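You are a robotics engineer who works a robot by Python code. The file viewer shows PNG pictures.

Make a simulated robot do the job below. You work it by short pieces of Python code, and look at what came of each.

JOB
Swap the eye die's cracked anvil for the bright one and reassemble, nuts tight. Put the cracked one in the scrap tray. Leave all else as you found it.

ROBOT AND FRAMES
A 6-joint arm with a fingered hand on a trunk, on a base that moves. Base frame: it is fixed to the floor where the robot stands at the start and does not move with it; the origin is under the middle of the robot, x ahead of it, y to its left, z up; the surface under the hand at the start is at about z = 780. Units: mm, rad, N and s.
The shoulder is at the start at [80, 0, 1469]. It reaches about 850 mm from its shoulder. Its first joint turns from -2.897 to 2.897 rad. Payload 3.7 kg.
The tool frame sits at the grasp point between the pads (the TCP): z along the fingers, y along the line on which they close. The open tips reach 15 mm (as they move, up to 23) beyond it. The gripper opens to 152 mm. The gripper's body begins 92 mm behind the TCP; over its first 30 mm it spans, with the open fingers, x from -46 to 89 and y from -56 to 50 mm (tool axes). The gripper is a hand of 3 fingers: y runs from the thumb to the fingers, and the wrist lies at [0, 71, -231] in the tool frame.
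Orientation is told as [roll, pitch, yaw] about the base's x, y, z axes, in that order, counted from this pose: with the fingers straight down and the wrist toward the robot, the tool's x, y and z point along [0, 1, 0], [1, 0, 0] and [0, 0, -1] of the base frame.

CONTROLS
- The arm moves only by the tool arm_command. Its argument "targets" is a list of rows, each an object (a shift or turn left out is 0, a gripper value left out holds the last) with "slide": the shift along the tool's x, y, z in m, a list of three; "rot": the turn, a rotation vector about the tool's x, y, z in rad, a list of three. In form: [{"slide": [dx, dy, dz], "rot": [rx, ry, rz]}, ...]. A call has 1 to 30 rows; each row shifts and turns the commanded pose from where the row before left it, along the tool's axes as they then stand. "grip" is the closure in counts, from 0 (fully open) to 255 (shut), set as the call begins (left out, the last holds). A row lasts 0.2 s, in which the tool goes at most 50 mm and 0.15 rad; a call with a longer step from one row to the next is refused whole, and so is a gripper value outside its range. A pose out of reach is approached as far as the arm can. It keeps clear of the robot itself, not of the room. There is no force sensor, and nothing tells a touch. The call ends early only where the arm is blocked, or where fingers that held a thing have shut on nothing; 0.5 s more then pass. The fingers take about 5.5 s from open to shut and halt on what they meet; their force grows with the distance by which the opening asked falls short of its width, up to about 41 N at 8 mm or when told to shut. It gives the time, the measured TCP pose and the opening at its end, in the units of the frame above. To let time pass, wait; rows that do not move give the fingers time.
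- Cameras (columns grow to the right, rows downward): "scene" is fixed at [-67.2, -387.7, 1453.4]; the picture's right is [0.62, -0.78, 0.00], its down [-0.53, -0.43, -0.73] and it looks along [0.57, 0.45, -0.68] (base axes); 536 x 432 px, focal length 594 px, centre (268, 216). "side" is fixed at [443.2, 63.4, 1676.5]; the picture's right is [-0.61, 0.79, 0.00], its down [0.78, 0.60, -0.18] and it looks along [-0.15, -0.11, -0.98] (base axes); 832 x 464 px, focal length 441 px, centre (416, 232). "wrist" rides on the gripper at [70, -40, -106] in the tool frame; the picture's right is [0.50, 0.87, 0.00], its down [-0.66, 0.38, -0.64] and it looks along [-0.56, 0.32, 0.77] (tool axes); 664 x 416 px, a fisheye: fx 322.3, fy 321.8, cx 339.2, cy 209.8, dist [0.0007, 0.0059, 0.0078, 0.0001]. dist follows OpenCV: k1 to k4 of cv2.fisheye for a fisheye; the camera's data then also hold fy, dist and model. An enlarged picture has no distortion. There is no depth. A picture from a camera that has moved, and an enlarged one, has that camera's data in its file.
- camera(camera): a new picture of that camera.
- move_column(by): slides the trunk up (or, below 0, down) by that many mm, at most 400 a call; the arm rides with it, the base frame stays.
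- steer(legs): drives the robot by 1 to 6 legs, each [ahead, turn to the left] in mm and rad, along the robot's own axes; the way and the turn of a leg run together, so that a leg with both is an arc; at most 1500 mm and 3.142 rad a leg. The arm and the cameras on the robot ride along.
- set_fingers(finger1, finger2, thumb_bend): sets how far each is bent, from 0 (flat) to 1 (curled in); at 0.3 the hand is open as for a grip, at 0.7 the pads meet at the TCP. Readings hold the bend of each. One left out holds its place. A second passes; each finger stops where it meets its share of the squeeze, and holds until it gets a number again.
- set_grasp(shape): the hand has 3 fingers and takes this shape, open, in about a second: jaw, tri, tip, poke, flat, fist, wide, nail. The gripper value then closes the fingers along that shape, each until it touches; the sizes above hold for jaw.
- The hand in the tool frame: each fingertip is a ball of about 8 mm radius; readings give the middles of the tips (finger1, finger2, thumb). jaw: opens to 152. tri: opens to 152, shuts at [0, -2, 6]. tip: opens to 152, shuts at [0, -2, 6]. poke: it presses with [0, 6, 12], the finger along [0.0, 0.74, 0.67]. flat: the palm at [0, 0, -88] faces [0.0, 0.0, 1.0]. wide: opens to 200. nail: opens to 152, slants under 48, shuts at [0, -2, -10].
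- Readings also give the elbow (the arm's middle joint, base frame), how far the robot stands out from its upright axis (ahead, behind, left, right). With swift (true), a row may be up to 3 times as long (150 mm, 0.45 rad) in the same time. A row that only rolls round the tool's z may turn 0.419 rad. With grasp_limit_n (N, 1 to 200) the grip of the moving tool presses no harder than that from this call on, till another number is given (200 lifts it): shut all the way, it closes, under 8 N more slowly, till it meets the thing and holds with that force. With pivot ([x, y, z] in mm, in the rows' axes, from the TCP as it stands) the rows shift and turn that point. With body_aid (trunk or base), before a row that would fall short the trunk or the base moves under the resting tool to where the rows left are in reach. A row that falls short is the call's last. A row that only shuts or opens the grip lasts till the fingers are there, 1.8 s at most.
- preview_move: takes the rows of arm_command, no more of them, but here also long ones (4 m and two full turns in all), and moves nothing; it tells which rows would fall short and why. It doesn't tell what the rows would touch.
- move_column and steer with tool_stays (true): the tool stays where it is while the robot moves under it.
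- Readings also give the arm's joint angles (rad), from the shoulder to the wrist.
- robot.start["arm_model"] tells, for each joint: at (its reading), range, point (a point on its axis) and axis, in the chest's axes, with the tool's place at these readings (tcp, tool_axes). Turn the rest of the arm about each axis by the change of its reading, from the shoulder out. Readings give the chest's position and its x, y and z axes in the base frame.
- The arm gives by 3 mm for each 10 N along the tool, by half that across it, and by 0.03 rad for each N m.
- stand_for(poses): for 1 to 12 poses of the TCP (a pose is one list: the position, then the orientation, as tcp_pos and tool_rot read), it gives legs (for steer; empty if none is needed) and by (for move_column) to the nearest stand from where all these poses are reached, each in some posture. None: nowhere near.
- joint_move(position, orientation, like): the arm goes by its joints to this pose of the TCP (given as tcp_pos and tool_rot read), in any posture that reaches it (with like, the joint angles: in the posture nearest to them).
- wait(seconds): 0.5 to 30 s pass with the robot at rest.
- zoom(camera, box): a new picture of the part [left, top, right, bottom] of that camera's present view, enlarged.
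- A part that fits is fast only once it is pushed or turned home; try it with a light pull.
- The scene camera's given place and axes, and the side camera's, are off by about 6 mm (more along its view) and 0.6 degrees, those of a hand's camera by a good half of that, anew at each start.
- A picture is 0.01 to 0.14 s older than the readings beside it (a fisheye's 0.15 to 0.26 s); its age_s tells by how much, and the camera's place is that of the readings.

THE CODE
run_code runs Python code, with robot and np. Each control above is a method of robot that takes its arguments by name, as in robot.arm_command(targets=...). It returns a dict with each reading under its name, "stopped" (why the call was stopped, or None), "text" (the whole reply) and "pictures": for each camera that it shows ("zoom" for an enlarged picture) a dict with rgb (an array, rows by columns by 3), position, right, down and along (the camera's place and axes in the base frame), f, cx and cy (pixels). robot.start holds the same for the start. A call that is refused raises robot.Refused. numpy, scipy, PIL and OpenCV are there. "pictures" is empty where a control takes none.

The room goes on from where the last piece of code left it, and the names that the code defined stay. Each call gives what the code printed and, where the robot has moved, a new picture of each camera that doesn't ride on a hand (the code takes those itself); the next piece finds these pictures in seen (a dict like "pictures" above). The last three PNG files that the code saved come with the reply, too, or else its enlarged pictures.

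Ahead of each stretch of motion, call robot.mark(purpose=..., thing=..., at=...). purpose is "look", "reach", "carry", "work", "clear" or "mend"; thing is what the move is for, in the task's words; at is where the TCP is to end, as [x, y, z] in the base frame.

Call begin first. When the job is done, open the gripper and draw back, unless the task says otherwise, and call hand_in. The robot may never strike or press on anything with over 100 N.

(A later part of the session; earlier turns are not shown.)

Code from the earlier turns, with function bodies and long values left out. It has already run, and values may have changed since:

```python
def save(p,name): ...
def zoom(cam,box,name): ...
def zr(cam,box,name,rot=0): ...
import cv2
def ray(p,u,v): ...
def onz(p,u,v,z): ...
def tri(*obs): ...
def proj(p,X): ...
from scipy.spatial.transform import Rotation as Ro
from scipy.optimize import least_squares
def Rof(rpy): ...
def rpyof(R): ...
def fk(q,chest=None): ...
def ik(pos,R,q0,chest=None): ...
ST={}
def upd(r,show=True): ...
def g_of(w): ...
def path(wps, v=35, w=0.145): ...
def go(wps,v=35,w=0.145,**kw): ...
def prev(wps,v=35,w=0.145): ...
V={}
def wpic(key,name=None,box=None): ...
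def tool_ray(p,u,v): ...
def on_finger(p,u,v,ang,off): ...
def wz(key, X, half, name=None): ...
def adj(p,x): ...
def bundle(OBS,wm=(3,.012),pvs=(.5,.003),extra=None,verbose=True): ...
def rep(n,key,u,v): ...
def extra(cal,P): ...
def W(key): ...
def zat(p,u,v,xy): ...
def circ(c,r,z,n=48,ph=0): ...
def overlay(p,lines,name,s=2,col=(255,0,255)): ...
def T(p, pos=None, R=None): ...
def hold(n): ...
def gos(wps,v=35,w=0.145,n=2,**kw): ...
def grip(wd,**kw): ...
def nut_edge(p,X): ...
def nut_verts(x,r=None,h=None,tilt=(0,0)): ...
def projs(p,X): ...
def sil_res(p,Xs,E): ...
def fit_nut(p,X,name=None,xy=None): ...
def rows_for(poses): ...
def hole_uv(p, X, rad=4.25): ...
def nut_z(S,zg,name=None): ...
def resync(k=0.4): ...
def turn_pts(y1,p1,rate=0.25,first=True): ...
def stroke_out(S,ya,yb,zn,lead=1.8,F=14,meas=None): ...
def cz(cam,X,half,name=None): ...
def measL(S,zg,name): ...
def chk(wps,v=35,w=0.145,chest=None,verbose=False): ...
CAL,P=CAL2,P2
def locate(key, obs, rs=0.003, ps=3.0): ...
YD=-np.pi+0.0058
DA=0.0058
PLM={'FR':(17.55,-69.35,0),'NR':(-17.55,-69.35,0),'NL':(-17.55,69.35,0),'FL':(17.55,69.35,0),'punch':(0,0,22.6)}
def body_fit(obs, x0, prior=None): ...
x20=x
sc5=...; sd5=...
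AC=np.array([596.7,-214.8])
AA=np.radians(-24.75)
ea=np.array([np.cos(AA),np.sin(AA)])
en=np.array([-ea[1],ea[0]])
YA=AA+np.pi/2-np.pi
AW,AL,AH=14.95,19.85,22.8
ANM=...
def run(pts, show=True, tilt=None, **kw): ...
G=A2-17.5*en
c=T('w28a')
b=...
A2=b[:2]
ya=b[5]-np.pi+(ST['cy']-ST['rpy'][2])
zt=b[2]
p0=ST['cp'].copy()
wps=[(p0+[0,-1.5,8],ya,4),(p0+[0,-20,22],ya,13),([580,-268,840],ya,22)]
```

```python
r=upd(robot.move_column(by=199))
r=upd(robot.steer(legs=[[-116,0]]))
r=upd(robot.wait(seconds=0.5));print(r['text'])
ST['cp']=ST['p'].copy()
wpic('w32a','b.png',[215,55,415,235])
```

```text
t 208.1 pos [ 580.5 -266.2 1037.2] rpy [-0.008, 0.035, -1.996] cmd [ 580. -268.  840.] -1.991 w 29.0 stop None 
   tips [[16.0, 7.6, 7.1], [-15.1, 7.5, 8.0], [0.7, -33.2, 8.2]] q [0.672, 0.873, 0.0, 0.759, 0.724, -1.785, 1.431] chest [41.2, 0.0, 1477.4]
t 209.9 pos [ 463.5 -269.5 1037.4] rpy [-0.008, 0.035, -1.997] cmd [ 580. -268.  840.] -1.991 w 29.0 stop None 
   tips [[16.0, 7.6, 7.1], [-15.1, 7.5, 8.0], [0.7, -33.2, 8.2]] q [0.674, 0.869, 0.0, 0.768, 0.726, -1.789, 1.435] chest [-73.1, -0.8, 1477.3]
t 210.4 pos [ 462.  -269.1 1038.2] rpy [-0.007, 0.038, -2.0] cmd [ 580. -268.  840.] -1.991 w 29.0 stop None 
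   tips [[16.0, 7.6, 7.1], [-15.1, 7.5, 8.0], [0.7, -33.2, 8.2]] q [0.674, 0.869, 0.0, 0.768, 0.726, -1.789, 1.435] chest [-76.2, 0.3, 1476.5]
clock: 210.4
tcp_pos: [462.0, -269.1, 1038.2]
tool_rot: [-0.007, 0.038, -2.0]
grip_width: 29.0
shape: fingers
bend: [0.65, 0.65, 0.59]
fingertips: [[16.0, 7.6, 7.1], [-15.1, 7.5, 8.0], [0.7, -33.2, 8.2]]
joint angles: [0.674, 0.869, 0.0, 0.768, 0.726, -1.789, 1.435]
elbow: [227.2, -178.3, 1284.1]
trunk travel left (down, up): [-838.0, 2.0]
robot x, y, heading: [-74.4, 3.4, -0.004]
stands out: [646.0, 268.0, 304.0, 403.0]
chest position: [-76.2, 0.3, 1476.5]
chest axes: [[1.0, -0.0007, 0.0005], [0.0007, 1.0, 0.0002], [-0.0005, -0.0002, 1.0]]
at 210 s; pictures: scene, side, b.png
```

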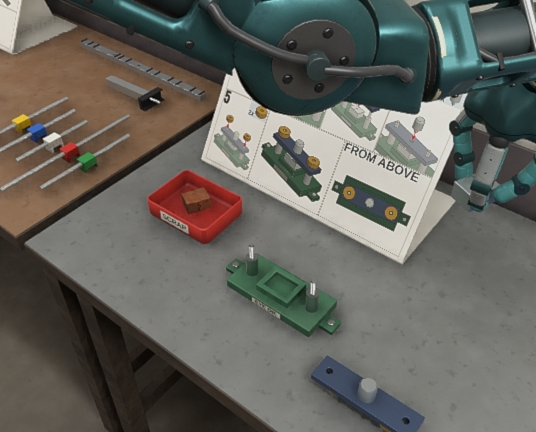

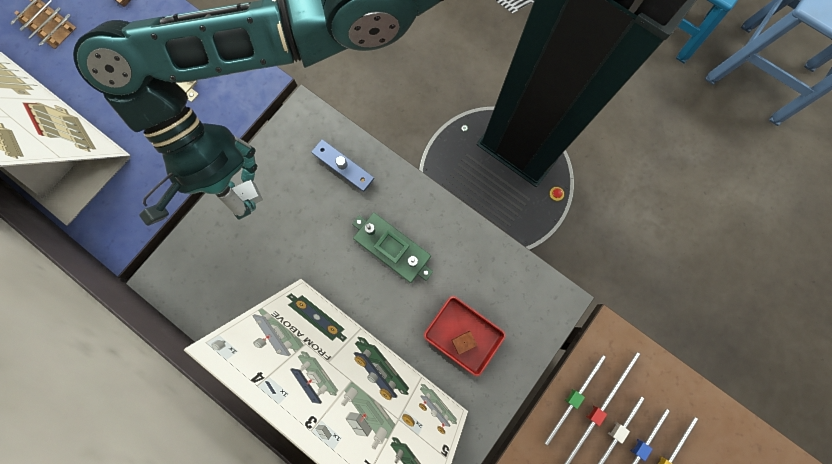

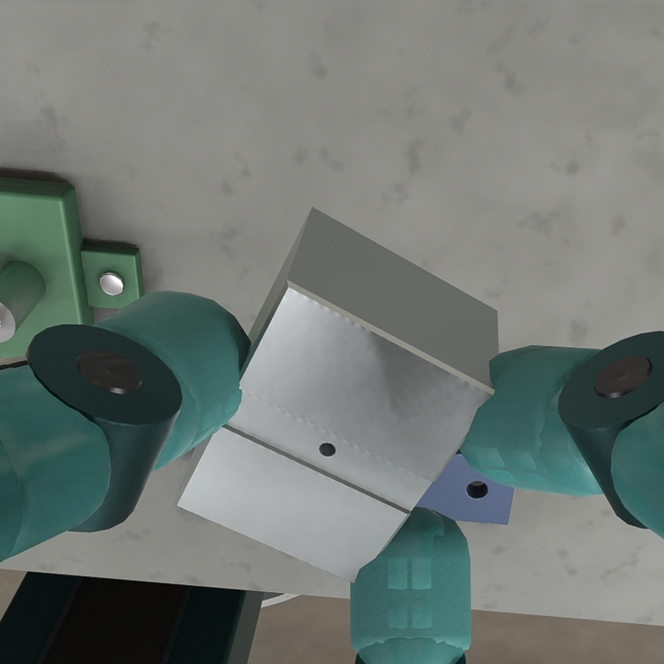

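```python
AP={'w28a':[('FR',(237,279.5)),('NR',(423,375)),('NL',(311,550)),('FL',(147,479)),('FRb',(265,219)),('NRb',(427,307)),('h',(279,427.5))],
'w29a':[('FR',(257,253.5)),('NR',(475,369)),('NL',(332,574)),('FL',(144,490)),('FRb',(287,188)),('NRb',(474,294)),('h',(301,431.5))],
'w30a':[('FR',(286,276)),('NR',(496,391)),('NL',(355,589)),('FL',(169,508)),('FRb',(310,210)),('NRb',(496,315)),('h',(325.5,450))],
'w32a':[('FR',(288,280)),('NR',(496,391)),('NL',(354,583)),('FL',(177,505)),('FRb',(313,207)),('NRb',(499,311)),('h',(327.5,449.5))]}
def anm(AW,AL,AH): return {'FR':(AW,-AL,-.7),'NR':(-AW,-AL,-.7),'NL':(-AW,AL,-.7),'FL':(AW,AL,-.7),'FRb':(AW,-AL,-AH),'NRb':(-AW,-AL,-AH),'FLb':(AW,AL,-AH),'NLb':(-AW,AL,-AH),'h':(0,0,-.7)}
def f(x):
    M=anm(14.95,*x[:2]);r=[]
    for i,k in enumerate(AP):
        y=x[2+6*i:8+6*i];R=Ro.from_euler('xyz',y[3:]).as_matrix();c=T(k)
        for n,uv in AP[k]: r+=list(proj(c,y[:3]+R@M[n])-uv)
    return r
s=least_squares(f,np.r_[AL,AH,[*AC,805,0,0,1.15]*3,468,-256,1037,0,0,1.15],x_scale='jac')
print(s.x[:2],np.round(s.x[2:].reshape(-1,6),4).tolist(),np.sqrt(np.mean(s.fun**2)))
AL,AH=s.x[:2];ANM=anm(AW,AL,AH)
y=s.x[-6:];Rt=Rof(V['w32a']['trpy'])
Rrel=Rt.T@Ro.from_euler('xyz',y[3:]).as_matrix();prel=Rt.T@(y[:3]-V['w32a']['tp'])
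Rw=Ro.from_euler('z',DA).as_matrix()@Rrel.T
print('prel',prel,'wanted tool rpy',rpyof(Rw).tolist(),'tilt',Ro.from_matrix(Rof([0,0,YD]).T@Rw).as_rotvec().tolist())
print('pocket',[onz(sd5,*uv,808) for uv in [(384,127),(528,232),(443,340),(301,232)]])
```

```text
[20.3  22.66] [[596.5212, -217.2233, 804.624, -0.0277, -0.006, 1.1503], [598.0262, -215.7887, 803.2574, -0.0143, -0.0013, 1.1433], [594.7799, -219.0058, 803.7233, -0.0128, 0.0031, 1.1488], [465.8671, -257.6117, 1035.1178, -0.0482, -0.0021, 1.1471]] 0.9988826143238707
prel [ -1.24 -11.93   3.55] wanted tool rpy [-0.055210361257092444, 0.03558680380685475, 3.140211195070649] tilt [0.035775813945306226, -0.0550765141243402, 0.006196496868277]
pocket [array([358.41, -78.87, 808.  ]), array([357.42, -38.51, 808.  ]), array([388.16, -38.49, 808.  ]), array([388.51, -78.73, 808.  ])]
at 210 s; pictures: none, as the robot has not moved
```

```python
ST['cy']=-1.995;ST['cR']=Rof([0,0,ST['cy']])@Ro.from_rotvec(ST['tv']).as_matrix()
wps=[([385,-110,935],-2.85,40),([360.8,-59.3,888],YD,30),([360.8,-59.3,858],YD,15),([360.8,-59.3,840],YD,9)]
if chk(wps)>0:
    gos(wps,tilt=[0.038,-0.041,0],n=3)
    wpic('w33a','a.png',[215,55,415,235]);wpic('w33b','b.png',[180,0,520,340]);sc=cz('scene',[373,-59,815],40,'c.png')
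```

```text
margin 0.12 end q [ 0.21  0.    0.    1.45  0.19 -0.78  2.84]
t 213.7 pos [360.  -58.5 840.1] rpy [-0.042, 0.031, -3.135] cmd [360.8 -59.3 840. ] -3.136 w 29.0 stop None 
   tips [[16.0, 7.6, 7.1], [-15.1, 7.5, 8.0], [0.7, -33.2, 8.2]] q [0.241, -0.012, 0.0, 1.461, 0.286, -0.761, 2.772] chest [-76.3, 0.2, 1477.1]
at 214 s; pictures: scene, side, a.png, b.png, c.png
```

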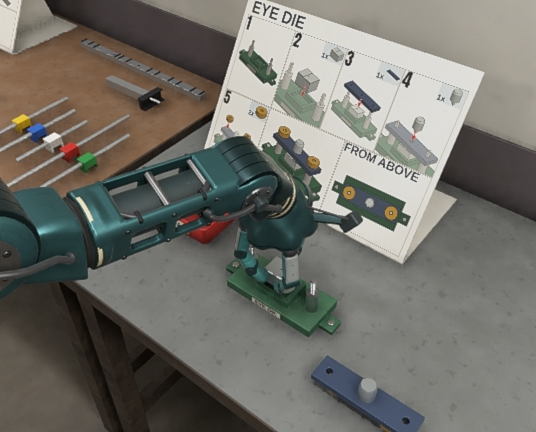

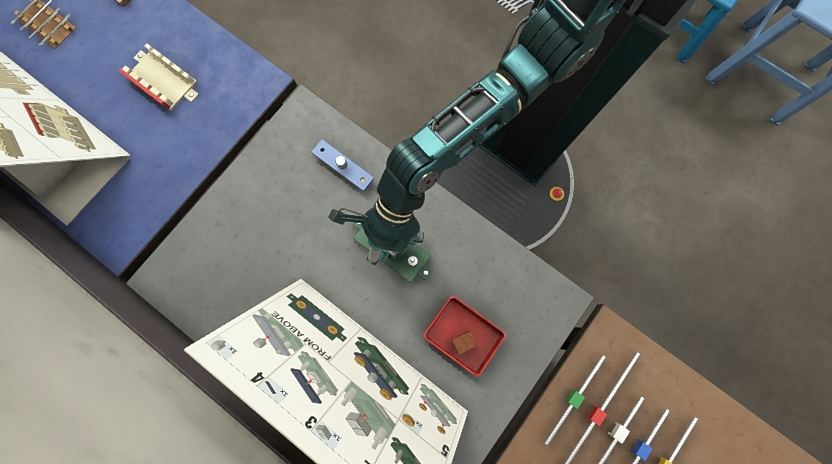

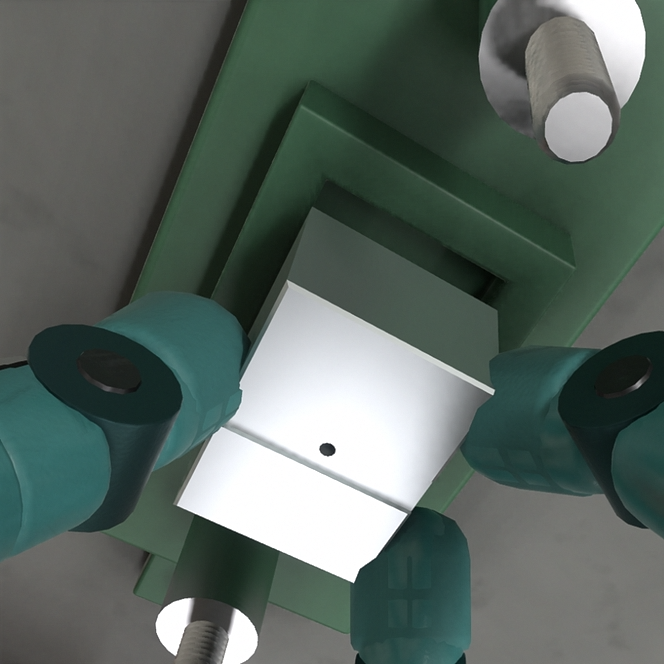

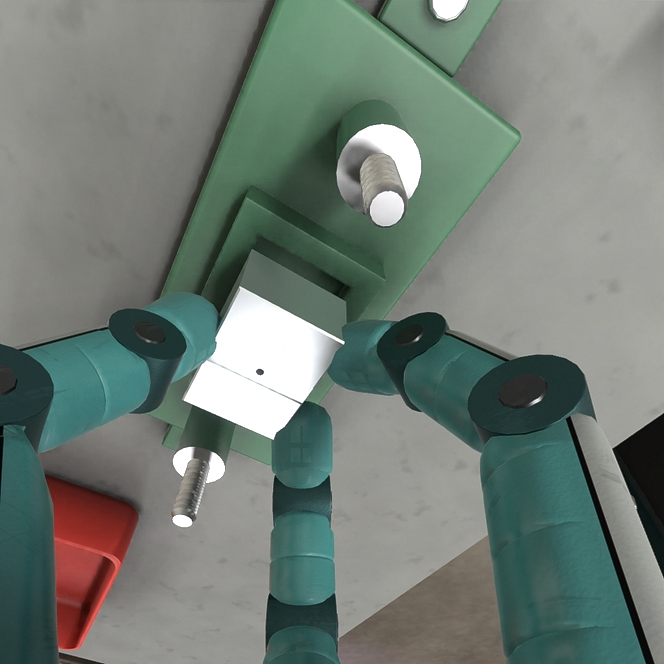

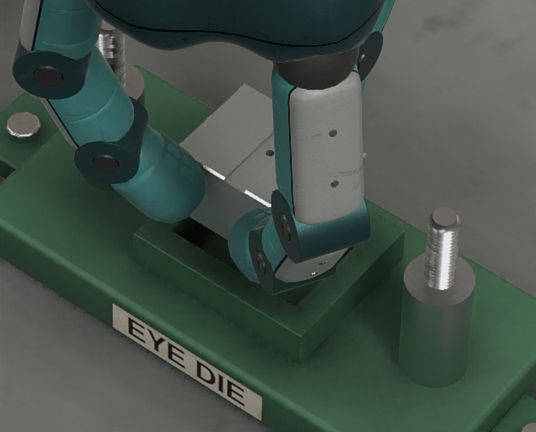

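```python
c=T('w20b',x20[:3],Rof(x20[3:]))
sc20=dict(sc);_t=cz('scene',[373,-59,815],50)
old=body_fit([(c,ANM[k],uv) for k,uv in [('FR',(243,215)),('NR',(491,351)),('NL',(325,605)),('FL',(102,504)),('h',(288,429))]]+[(_t,ANM['h'],(269.5,198))]*4+[(_t,ANM['FL'],(249,143))]*2,[373,-59,824,0,0,0],prior=[9,9,9,.001,.001,1])
x=locate('w33b',[('studR',(387,208.5)),('studL',(182,520.5)),('baNR',(521,135))],rs=.004)
c=T('w33a',x[:3],Rof(x[3:]))
print('check',proj(c,P['studR']),(579,127),proj(c,P['rFR']),(301,105),proj(c,P['rNR']),(575,267))
pts33=[('FR',(287.5,280)),('NR',(495.5,391)),('NL',(354,583)),('FL',(175,504)),('FRb',(313,207)),('NRb',(498,310)),('h',(327,449.5))]
new=body_fit([(c,ANM[k],uv) for k,uv in pts33]+[(sc,ANM['h'],(270,153))]*4+[(sc,ANM['FL'],(244,84))]*2,[373,-59,837,0,0,0])
Rn=Ro.from_euler('xyz',new[3:]).as_matrix();print('bottom centre',new[:3]+Rn@[0,0,-AH])
for k in ('FRb','NRb'): print(k,new[:3]+Rn@ANM[k])
print('pocket corners',onz(c,322,190,808),onz(c,508,284,808))
Ro_=Ro.from_euler('xyz',old[3:]).as_matrix()
L=[np.array([old[:3]+Ro_@[a*AW,b*AL,z-old[2]] for a,b in [(1,1),(1,-1),(-1,-1),(-1,1),(1,1)]]) for z in (808,new[2]-AH)]
cc=dict(c);cc['rgb']=(255*(c['rgb']/255.)**0.6).astype(np.uint8)
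overlay(cc,L,'a.png');overlay(sc,L,'b.png');overlay(sc5,L[:1],'c.png')
```

```text
body [373.02 -58.82 823.91] [-0.0009, 0.0002, 0.0057] rms 1.43
located [361.5  -58.23 839.9 ] [-0.0457, 0.0286, -3.1398] rms px 0.49 read [360.  -58.5 840.1] [-0.042, 0.031, -3.135]
check [578.17 125.13] (579, 127) [295.9 108.7] (301, 105) [570.53 264.75] (575, 267)
body [373.93 -57.71 838.27] [-0.0117, 0.0009, 0.003] rms 1.45
bottom centre [373.91 -57.97 815.62]
FRb [388.92 -78.23 815.84]
NRb [359.02 -78.32 815.87]
pocket corners [388.25 -77.54 808.  ] [357.78 -79.28 808.  ]
at 214 s; pictures: a.png, b.png, c.png
```

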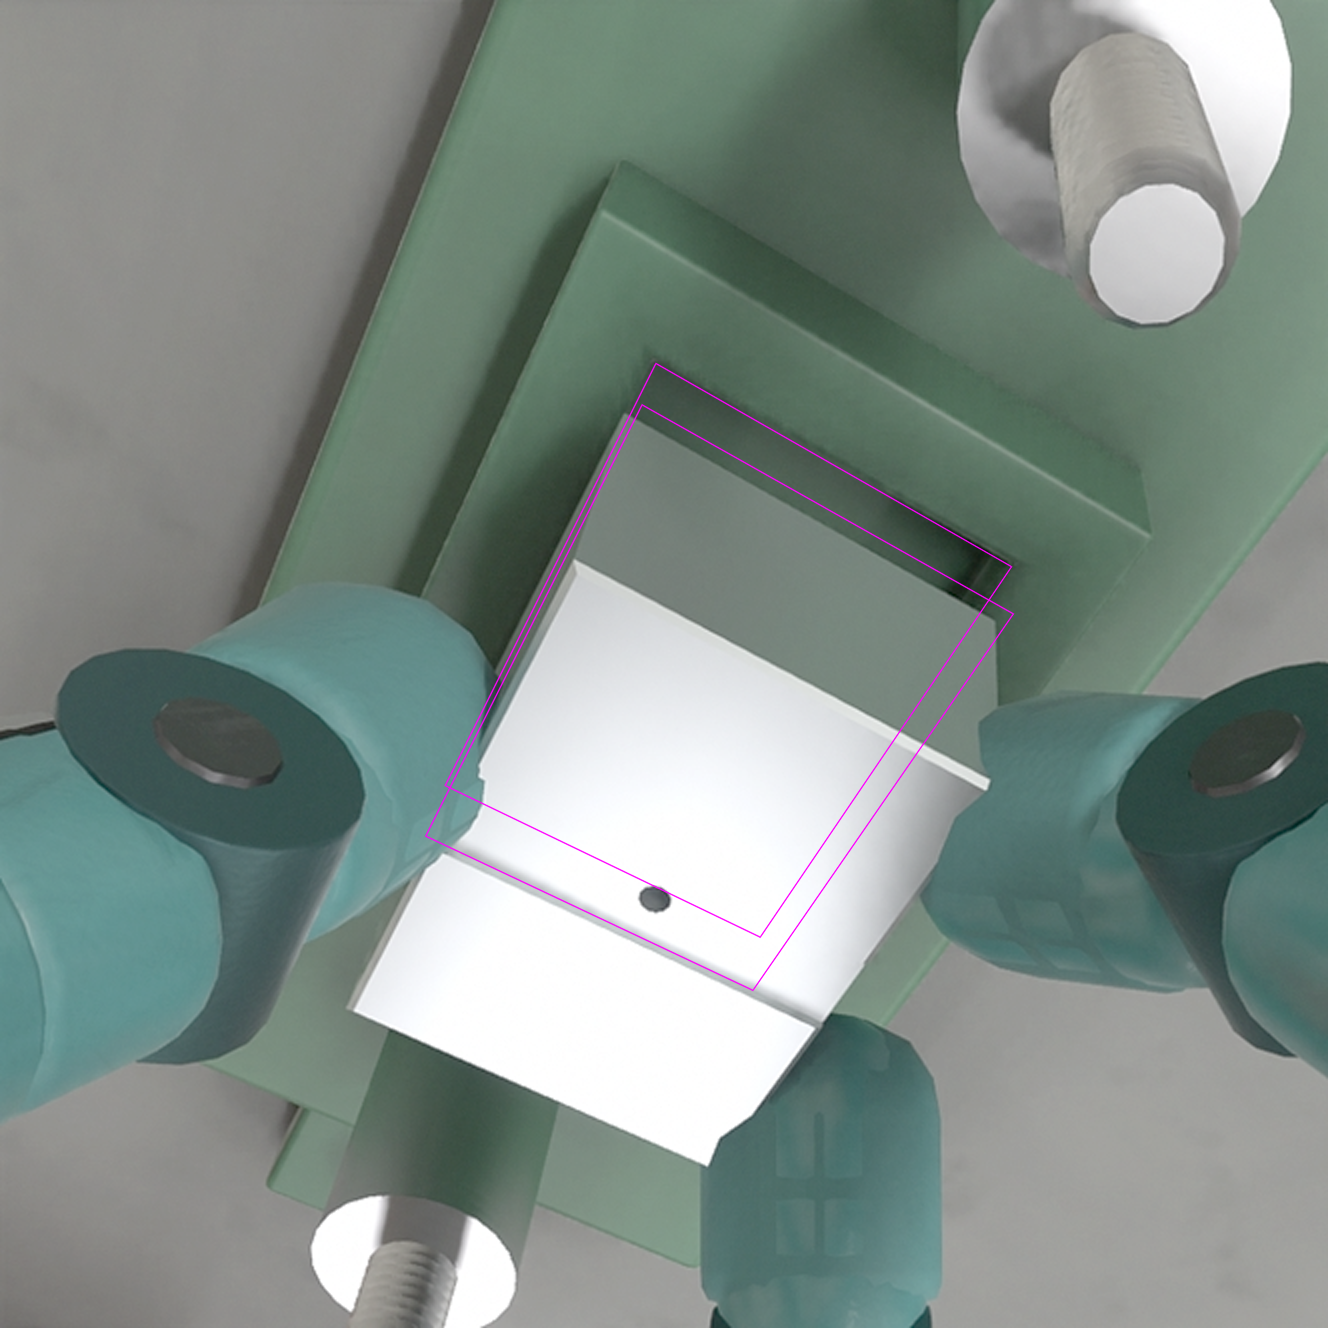

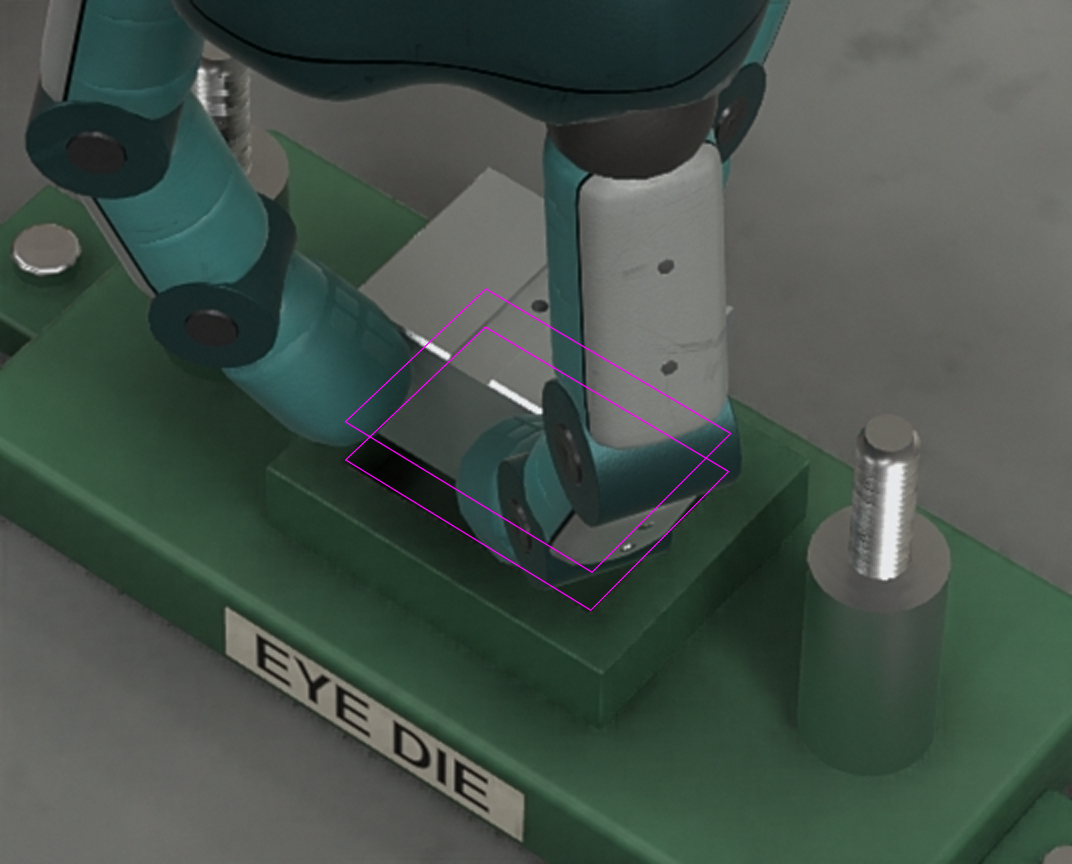

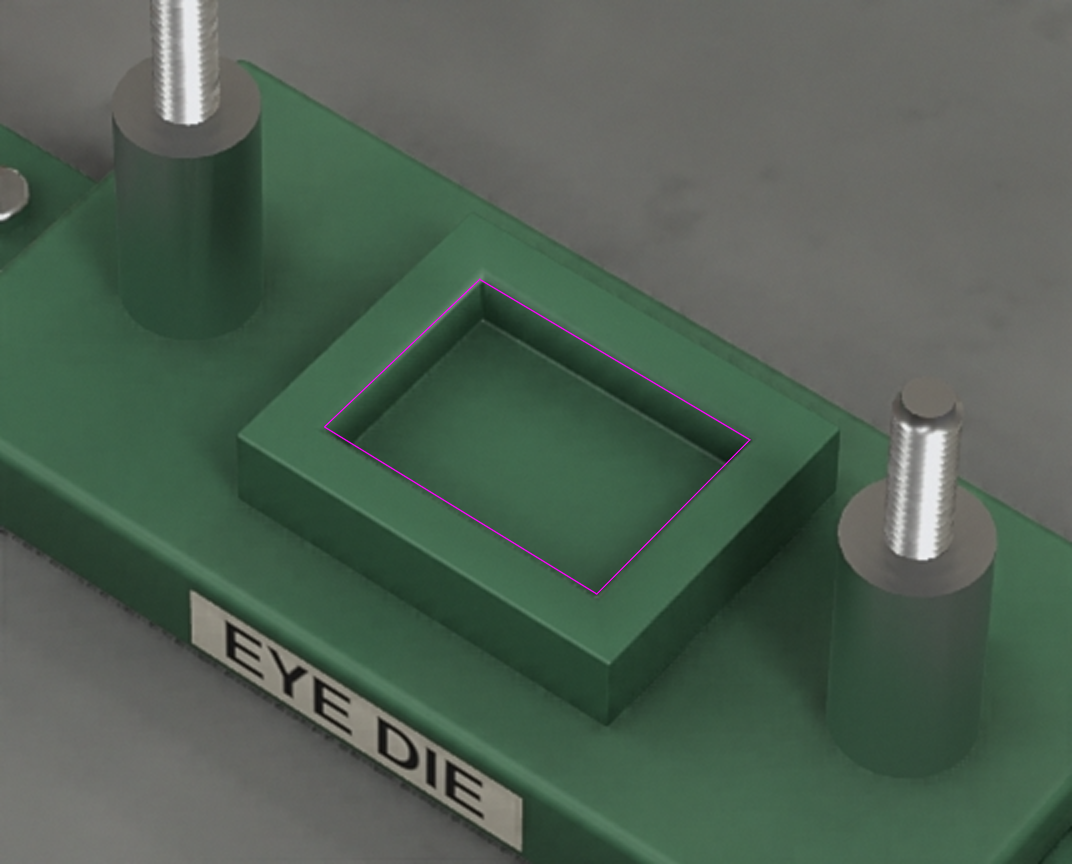

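```python
def track(a,b,uv,h=14,s=45):
    A=cv2.GaussianBlur(a['rgb'],(0,0),.8).astype(np.float32);B=cv2.GaussianBlur(b['rgb'],(0,0),.8).astype(np.float32)
    Tm=np.dstack([cv2.getRectSubPix(A[...,i].copy(),(2*h+1,2*h+1),(uv[0]-.5,uv[1]-.5)) for i in range(3)])
    S=np.dstack([cv2.getRectSubPix(B[...,i].copy(),(2*(h+s)+1,2*(h+s)+1),(uv[0]-.5,uv[1]-.5)) for i in range(3)])
    M=cv2.matchTemplate(S,Tm,cv2.TM_CCOEFF_NORMED);j,i=np.unravel_index(M[1:-1,1:-1].argmax(),(2*s-1,2*s-1));i+=1;j+=1
    du=(M[j,i-1]-M[j,i+1])/2/(M[j,i-1]-2*M[j,i]+M[j,i+1]);dv=(M[j-1,i]-M[j+1,i])/2/(M[j-1,i]-2*M[j,i]+M[j+1,i])
    if M[j,i]<.85: print('weak track',uv,M[j,i])
    return np.array([uv[0]+i+du-s,uv[1]+j+dv-s])
sc33=sc
def anvil_now():
    wpic('a1','a.png',[215,55,415,235]);wpic('a2',None,[180,0,520,340]);s=cz('scene',[373,-59,815],40,'c.png')
    x=locate('a2',[(n,track(V['w33b'],V['a2'],uv,h)) for n,uv,h in [('studR',(387,208.5),24),('studL',(182,520.5),13),('baNR',(521,135),16)]],rs=.004)
    c=T('a1',x[:3],Rof(x[3:]))
    new=body_fit([(c,ANM[k],track(V['w33a'],V['a1'],uv,10,25)) for k,uv in pts33 if k[-1]!='b' or ST['cp'][2]>832]+[(s,ANM['h'],track(sc33,s,(270,153),5))]*4+[(s,ANM['FL'],track(sc33,s,(244,84),8))]*2,[373,-59,837,0,0,0])
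    bc=new[:3]+Ro.from_euler('xyz',new[3:]).as_matrix()@[0,0,-AH];print('bottom centre',bc,'err',bc[:2]-old[:2]);return new,bc
p0=ST['cp'].copy()
gos([(p0+[-0.9,-0.9,-6.3],YD+.002,3.3)],n=2)
new,bc=anvil_now()
```

```text
t 214.6 pos [359.9 -58.8 834.2] rpy [-0.042, 0.032, -3.135] cmd [359.9 -60.2 833.7] -3.134 w 29.0 stop None 
   tips [[16.0, 7.6, 7.1], [-15.1, 7.5, 8.0], [0.7, -33.2, 8.2]] q [0.246, -0.007, 0.0, 1.431, 0.298, -0.738, 2.754] chest [-76.1, 0.1, 1477.1]
located [361.08 -59.35 833.91] [-0.0454, 0.0294, -3.1395] rms px 0.47 read [359.9 -58.8 834.2] [-0.042, 0.032, -3.135]
body [373.57 -58.94 832.48] [-0.0109, -0.0, 0.0022] rms 1.71
bottom centre [373.57 -59.19 809.82] err [ 0.54 -0.37]
at 215 s; pictures: scene, side, a.png, c.png
```

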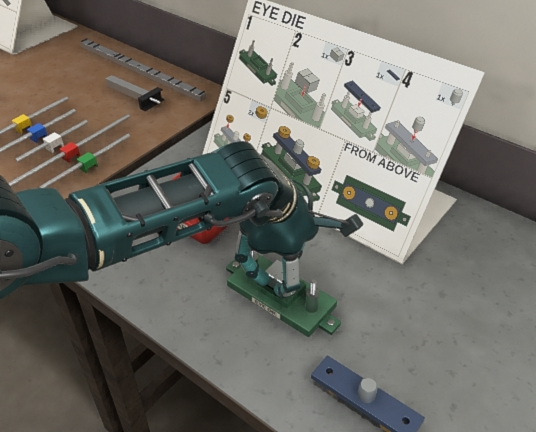

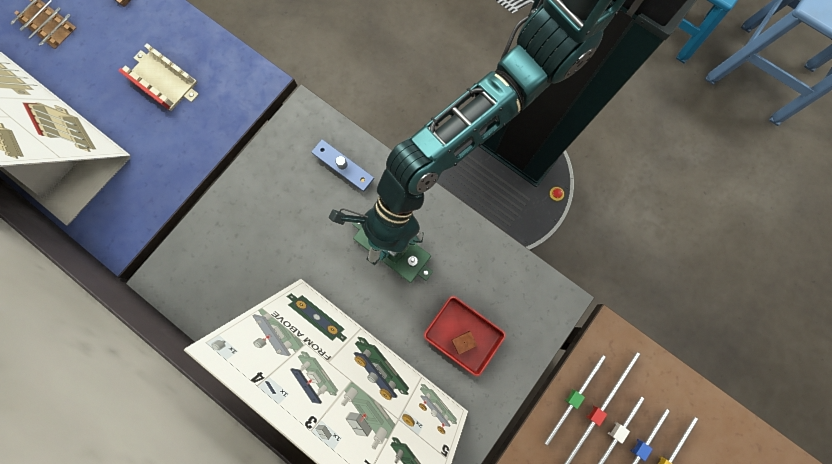

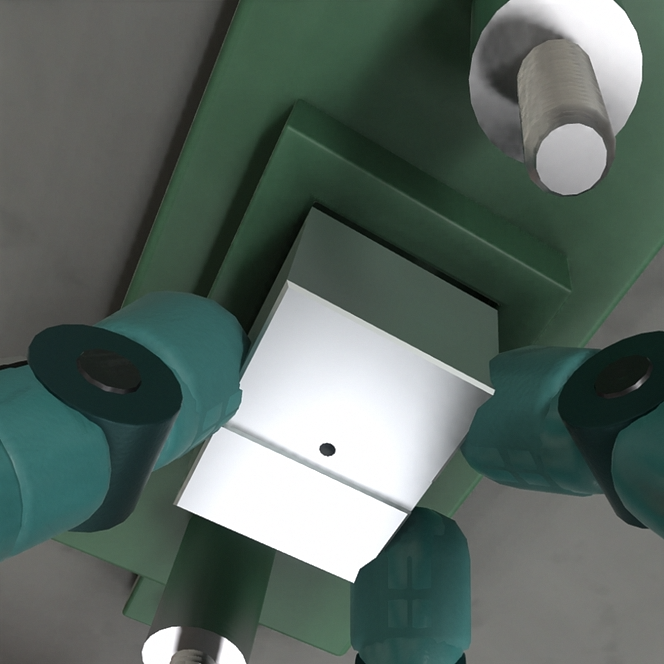

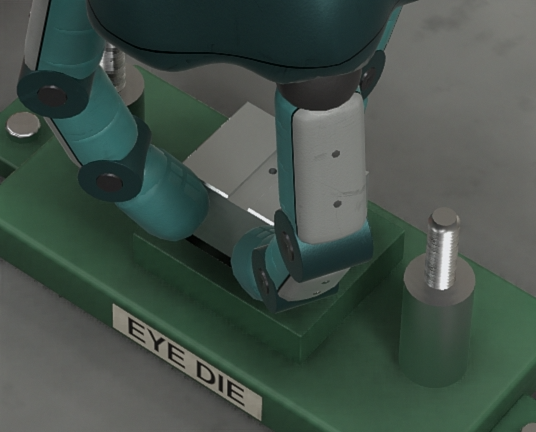

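```python
p0=ST['cp'].copy()
gos([(p0+[-0.6,0.2,-1],YD+.003,2),(p0+[-0.6,0.2,-10.3],YD+.003,1.6)],n=1)
new,bc=anvil_now()
```

```text
t 216.3 pos [360.  -59.6 824.6] rpy [-0.042, 0.034, -3.135] cmd [359.3 -60.  823.4] -3.133 w 29.0 stop None 
   tips [[13.8, 8.1, 5.3], [-15.1, 7.5, 8.0], [0.7, -33.2, 8.2]] q [0.246, 0.0, 0.0, 1.386, 0.312, -0.702, 2.733] chest [-76.0, -0.3, 1477.9]
located [360.44 -59.28 825.17] [-0.0439, 0.0293, -3.1375] rms px 0.61 read [360.  -59.6 824.6] [-0.042, 0.034, -3.135]
body [372.89 -58.89 824.07] [-0.0271, -0.007, 0.0067] rms 1.55
bottom centre [373.05 -59.5  801.42] err [ 0.03 -0.68]
at 216 s; pictures: scene, side, a.png, c.png
```

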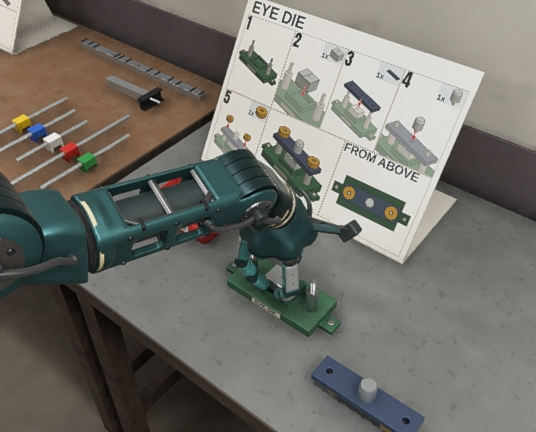

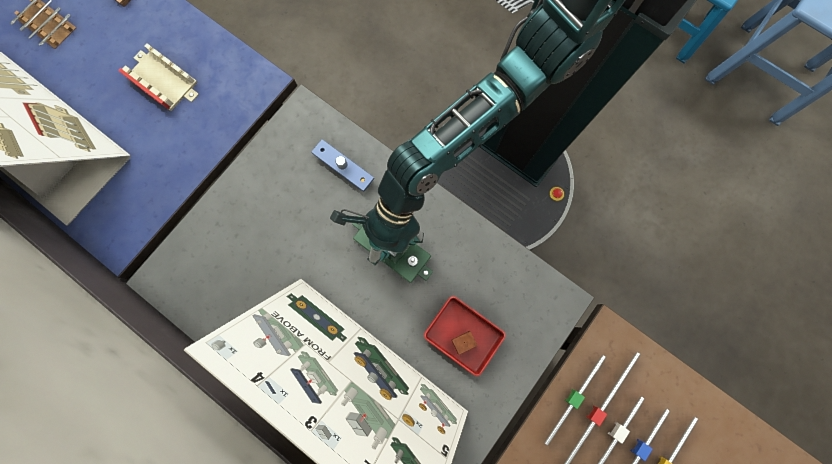

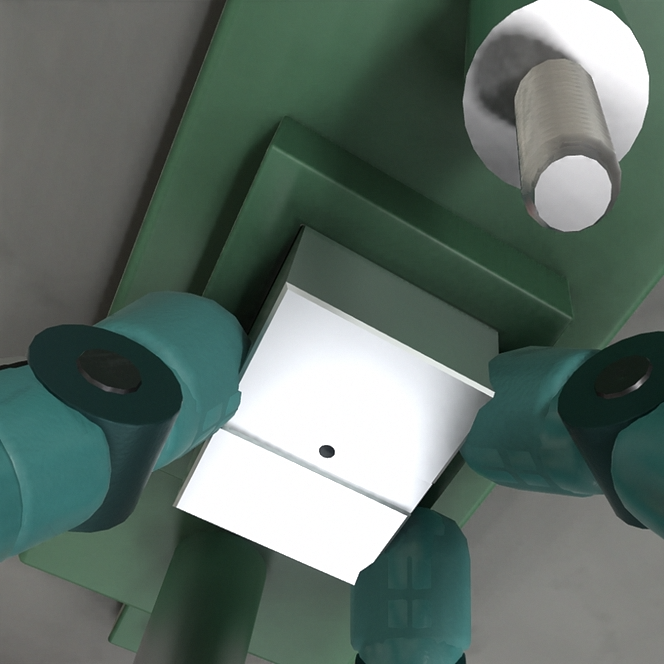

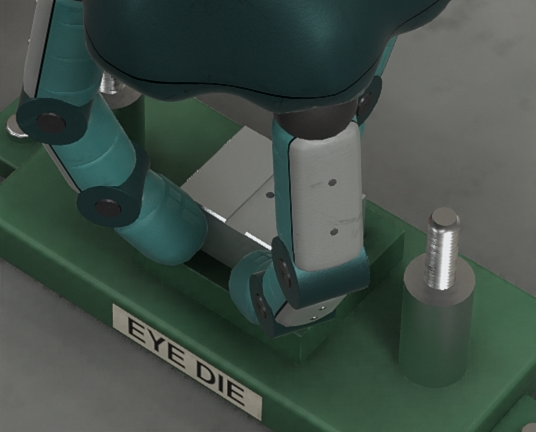

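```python
p0=ST['cp'].copy();y0=ST['cy']
robot.mark(purpose='work',thing='bright anvil (press home)',at=list(map(float,p0)))
go([(p0+[0,0,-2.5],y0,1.3),(p0+[0,0,-2.5],y0),(p0+[0,0,1.2],y0,4)])
robot.mark(purpose='clear',thing='bright anvil',at=[360,-60,885])
r=upd(robot.set_fingers(finger1=0.535,finger2=0.535,thumb_bend=0.52))
wps=[([359.5,-60,850],YD,14),([356,-66,884],YD,20),([325,-150,890],YD),([295,-238,862],YD),([290.5,-247,840],YD,14),([290.5,-247,822],YD,10)]
if chk(wps)>0:
    robot.mark(purpose='reach',thing='guide plate with the punch',at=[291,-247,808])
    gos(wps,tilt=[0,0,0])
    wpic('w34a','b.png',[180,0,520,340])
    sd6=cz('side',[373,-59,812],26,'a.png')
```

```text
t 217.4 pos [360.5 -59.5 824.2] rpy [-0.042, 0.034, -3.136] cmd [359.3 -60.  824.6] -3.133 w 28.5 stop None 
   tips [[15.7, 9.6, 5.0], [-16.0, 10.2, 5.9], [0.7, -32.3, 7.1]] q [0.248, -0.002, 0.0, 1.388, 0.312, -0.702, 2.735] chest [-73.6, 1.0, 1476.4]
t 218.7 pos [359.  -60.5 824.4] rpy [-0.042, 0.032, -3.135] cmd [359.3 -60.  824.6] -3.133 w 52.7 stop None 
   tips [[30.7, 17.9, 5.9], [-30.6, 17.8, 6.0], [0.0, -42.9, 6.0]] q [0.246, 0.0, 0.0, 1.384, 0.312, -0.702, 2.735] chest [-75.7, 0.7, 1476.9]
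margin 0.156 end q [ 0.86  0.14  0.    1.22  0.64 -0.96  2.01]
t 222.2 pos [ 290.1 -246.1  823.6] rpy [0.002, -0.004, -3.138] cmd [ 290.5 -247.   822. ] -3.136 w 57.4 stop None 
   tips [[35.4, 20.1, 5.8], [-35.5, 20.4, 5.5], [0.0, -42.9, 6.0]] q [0.852, 0.129, 0.0, 1.229, 0.63, -0.96, 2.021] chest [-75.7, 0.8, 1476.9]
at 222 s; pictures: scene, side, b.png, a.png
```

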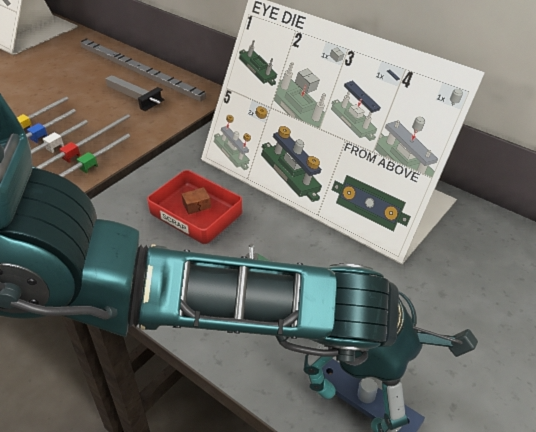

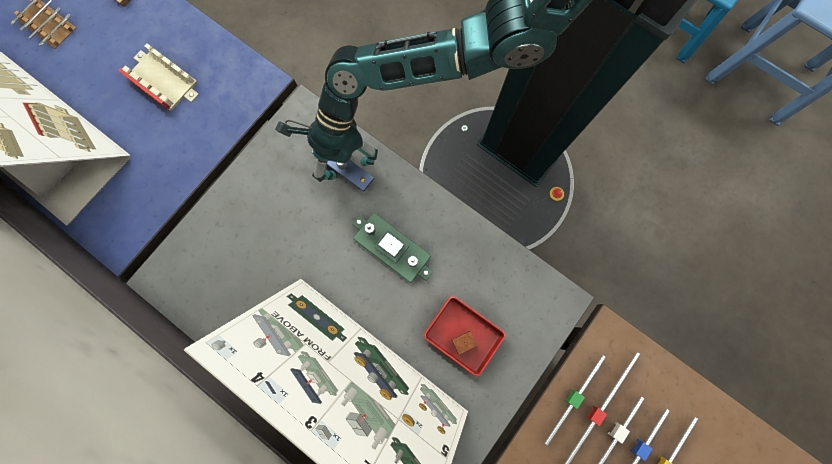

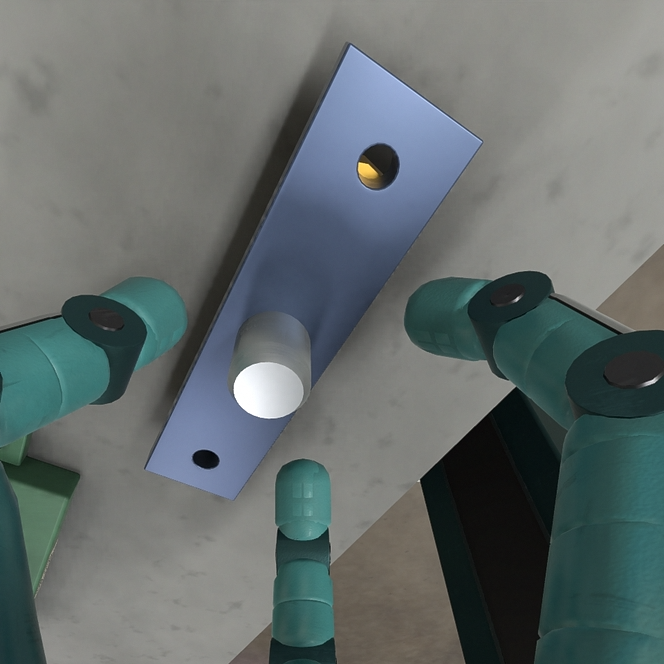

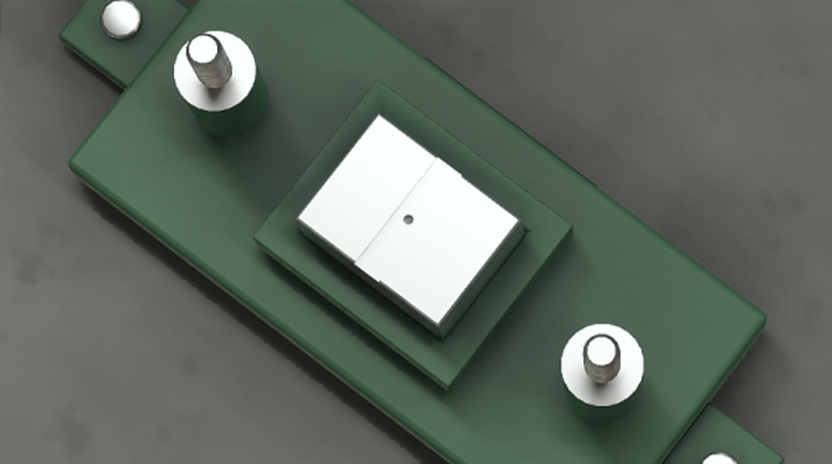

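```python
c=T('w34a')
b=body_fit([(c,PLM[k],uv) for k,uv in [('FR',(350,43)),('NR',(483,142)),('NL',(234,500)),('FL',(146,467))]],[299,-247,807,0,0,0])
ST['cp']=ST['p'].copy()
tgt=b[:3]+[-8.0,0,1.9];print(tgt)
if abs(tgt[2]-809)<2.5:
    gos([(tgt,YD,6)],n=0)
    r=upd(robot.set_fingers(finger1=0.587,finger2=0.587,thumb_bend=0.60));print(r['bend'])
    wpic('w35a','b.png',[180,0,520,340])
```

```text
body [ 299.58 -247.    805.25] [-0.0066, 0.0296, 0.0142] rms 0.3
[ 291.58 -247.    807.15]
t 223.1 pos [ 291.9 -248.1  806.7] rpy [0.002, -0.004, -3.138] cmd [ 291.58 -247.    807.15] -3.136 w 57.4 stop None 
   tips [[35.4, 20.1, 5.8], [-35.5, 20.4, 5.5], [0.0, -42.9, 6.0]] q [0.852, 0.161, 0.0, 1.121, 0.665, -0.899, 1.962] chest [-75.6, 0.7, 1476.9]
t 224.4 pos [ 292.2 -247.9  808. ] rpy [0.002, -0.002, -3.138] cmd [ 291.58 -247.    807.15] -3.136 w 39.9 stop None 
   tips [[28.2, 15.9, 7.2], [-27.4, 16.6, 7.2], [0.5, -31.2, 8.6]] q [0.852, 0.159, 0.0, 1.126, 0.665, -0.899, 1.963] chest [-75.6, 0.7, 1477.0]
[0.57, 0.57, 0.6]
at 224 s; pictures: scene, side, b.png
```

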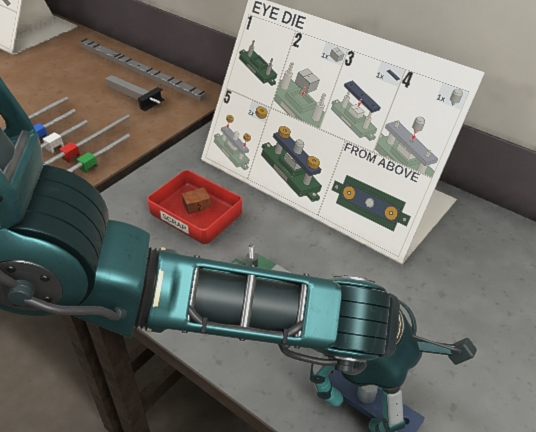

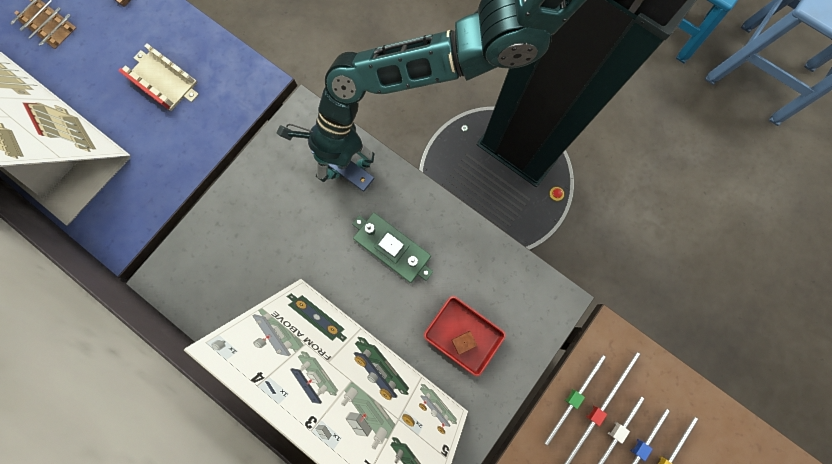

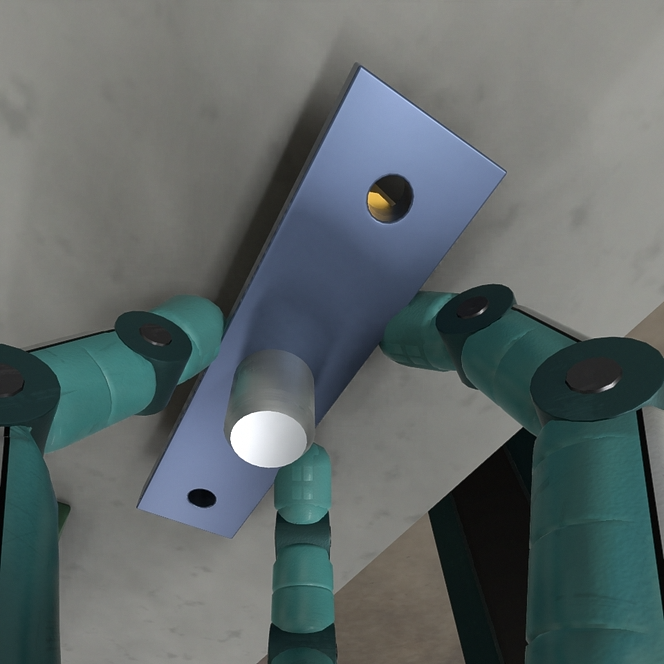

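```python
robot.mark(purpose='carry',thing='guide plate with the punch',at=[365.5,-59,840])
p0=ST['cp'].copy()
gos([(p0+[0,0,12],YD,4)],n=0)
wpic('w36a','a.png',[180,0,520,340])
pl35=[('FR',(360,65)),('NR',(507,172)),('NL',(232,538)),('FL',(137,507))]
d=np.array([track(V['w35a'],V['w36a'],uv,12,25)-uv for k,uv in pl35]);print(d)
wps=[(p0+[0,0,40],YD,14),([305,-205,880],YD,28),([345,-95,892],YD,28),([365.3,-59.2,884],YD,15),([365.3,-59.2,870],YD,7)]
if np.abs(d).max()<5 and chk(wps)>0:
    gos(wps,n=3)
    wpic('w37a','b.png',[180,0,520,340]);sc37=cz('scene',[373,-59,850],62,'c.png')
```

```text
t 225.6 pos [ 291.6 -246.2  818.2] rpy [0.002, -0.006, -3.138] cmd [ 291.58 -247.    819.15] -3.136 w 39.5 stop None 
   tips [[28.2, 15.9, 7.2], [-27.4, 16.6, 7.2], [0.5, -31.2, 8.6]] q [0.85, 0.14, 0.0, 1.197, 0.637, -0.944, 2.007] chest [-74.1, 0.2, 1477.5]
[[ 0.87 -0.06]
 [ 0.6   0.2 ]
 [ 0.65 -2.12]
 [ 1.1  -2.15]]
margin 0.121 end q [ 0.2  -0.01  0.    1.57  0.17 -0.89  2.87]
t 229.1 pos [365.6 -59.5 868.5] rpy [0.002, -0.006, -3.138] cmd [365.3 -59.2 870. ] -3.136 w 39.5 stop None 
   tips [[28.2, 15.9, 7.2], [-27.4, 16.6, 7.2], [0.5, -31.2, 8.6]] q [0.199, 0.002, 0.0, 1.564, 0.166, -0.89, 2.878] chest [-75.1, 0.9, 1477.4]
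at 229 s; pictures: scene, side, a.png, b.png, c.png
```

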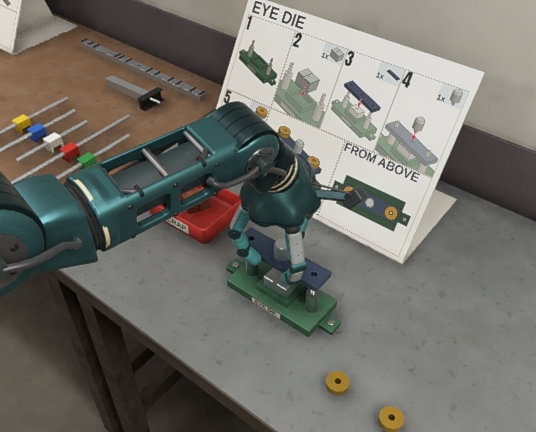

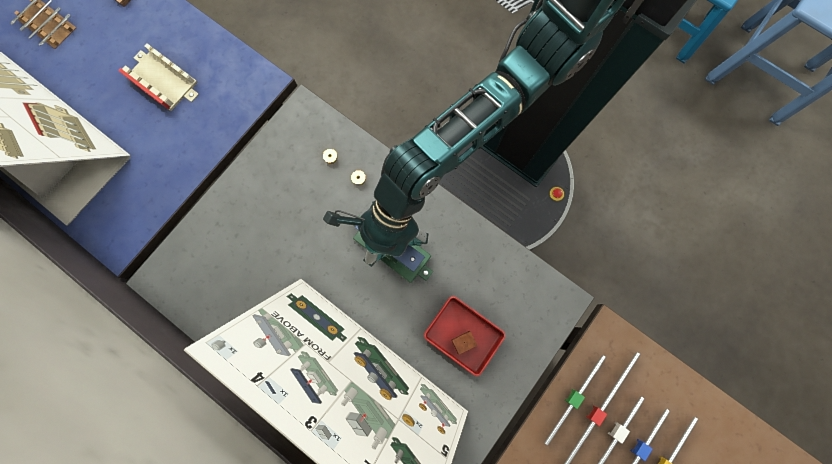

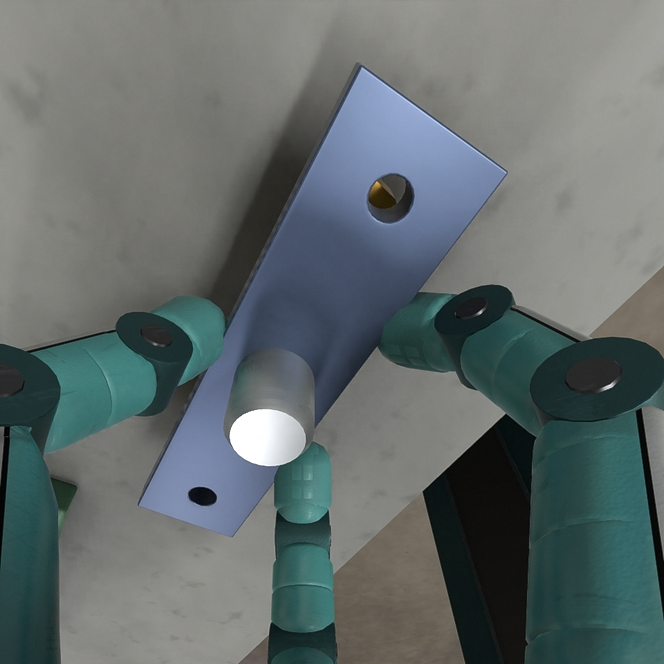

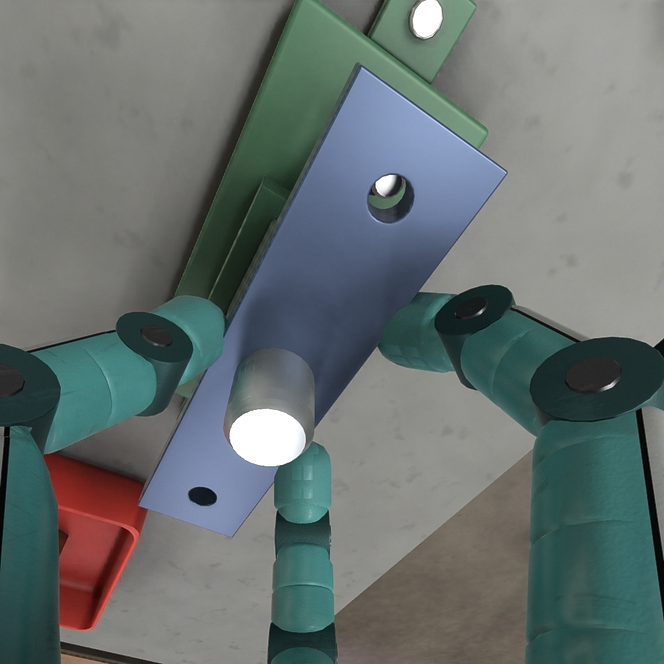

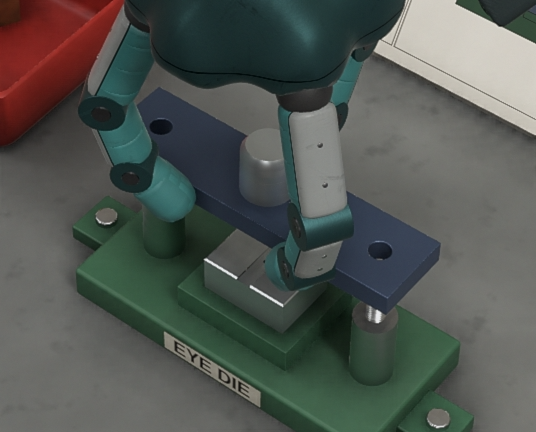

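```python
sR=cz('scene',[373,-112,855],30,'a.png')
sL=cz('side',[373,-5,860],20,'c.png')
wpic('w37b','b.png',[340,0,470,110])
```

```text
at 229 s; pictures: a.png, c.png, b.png
```

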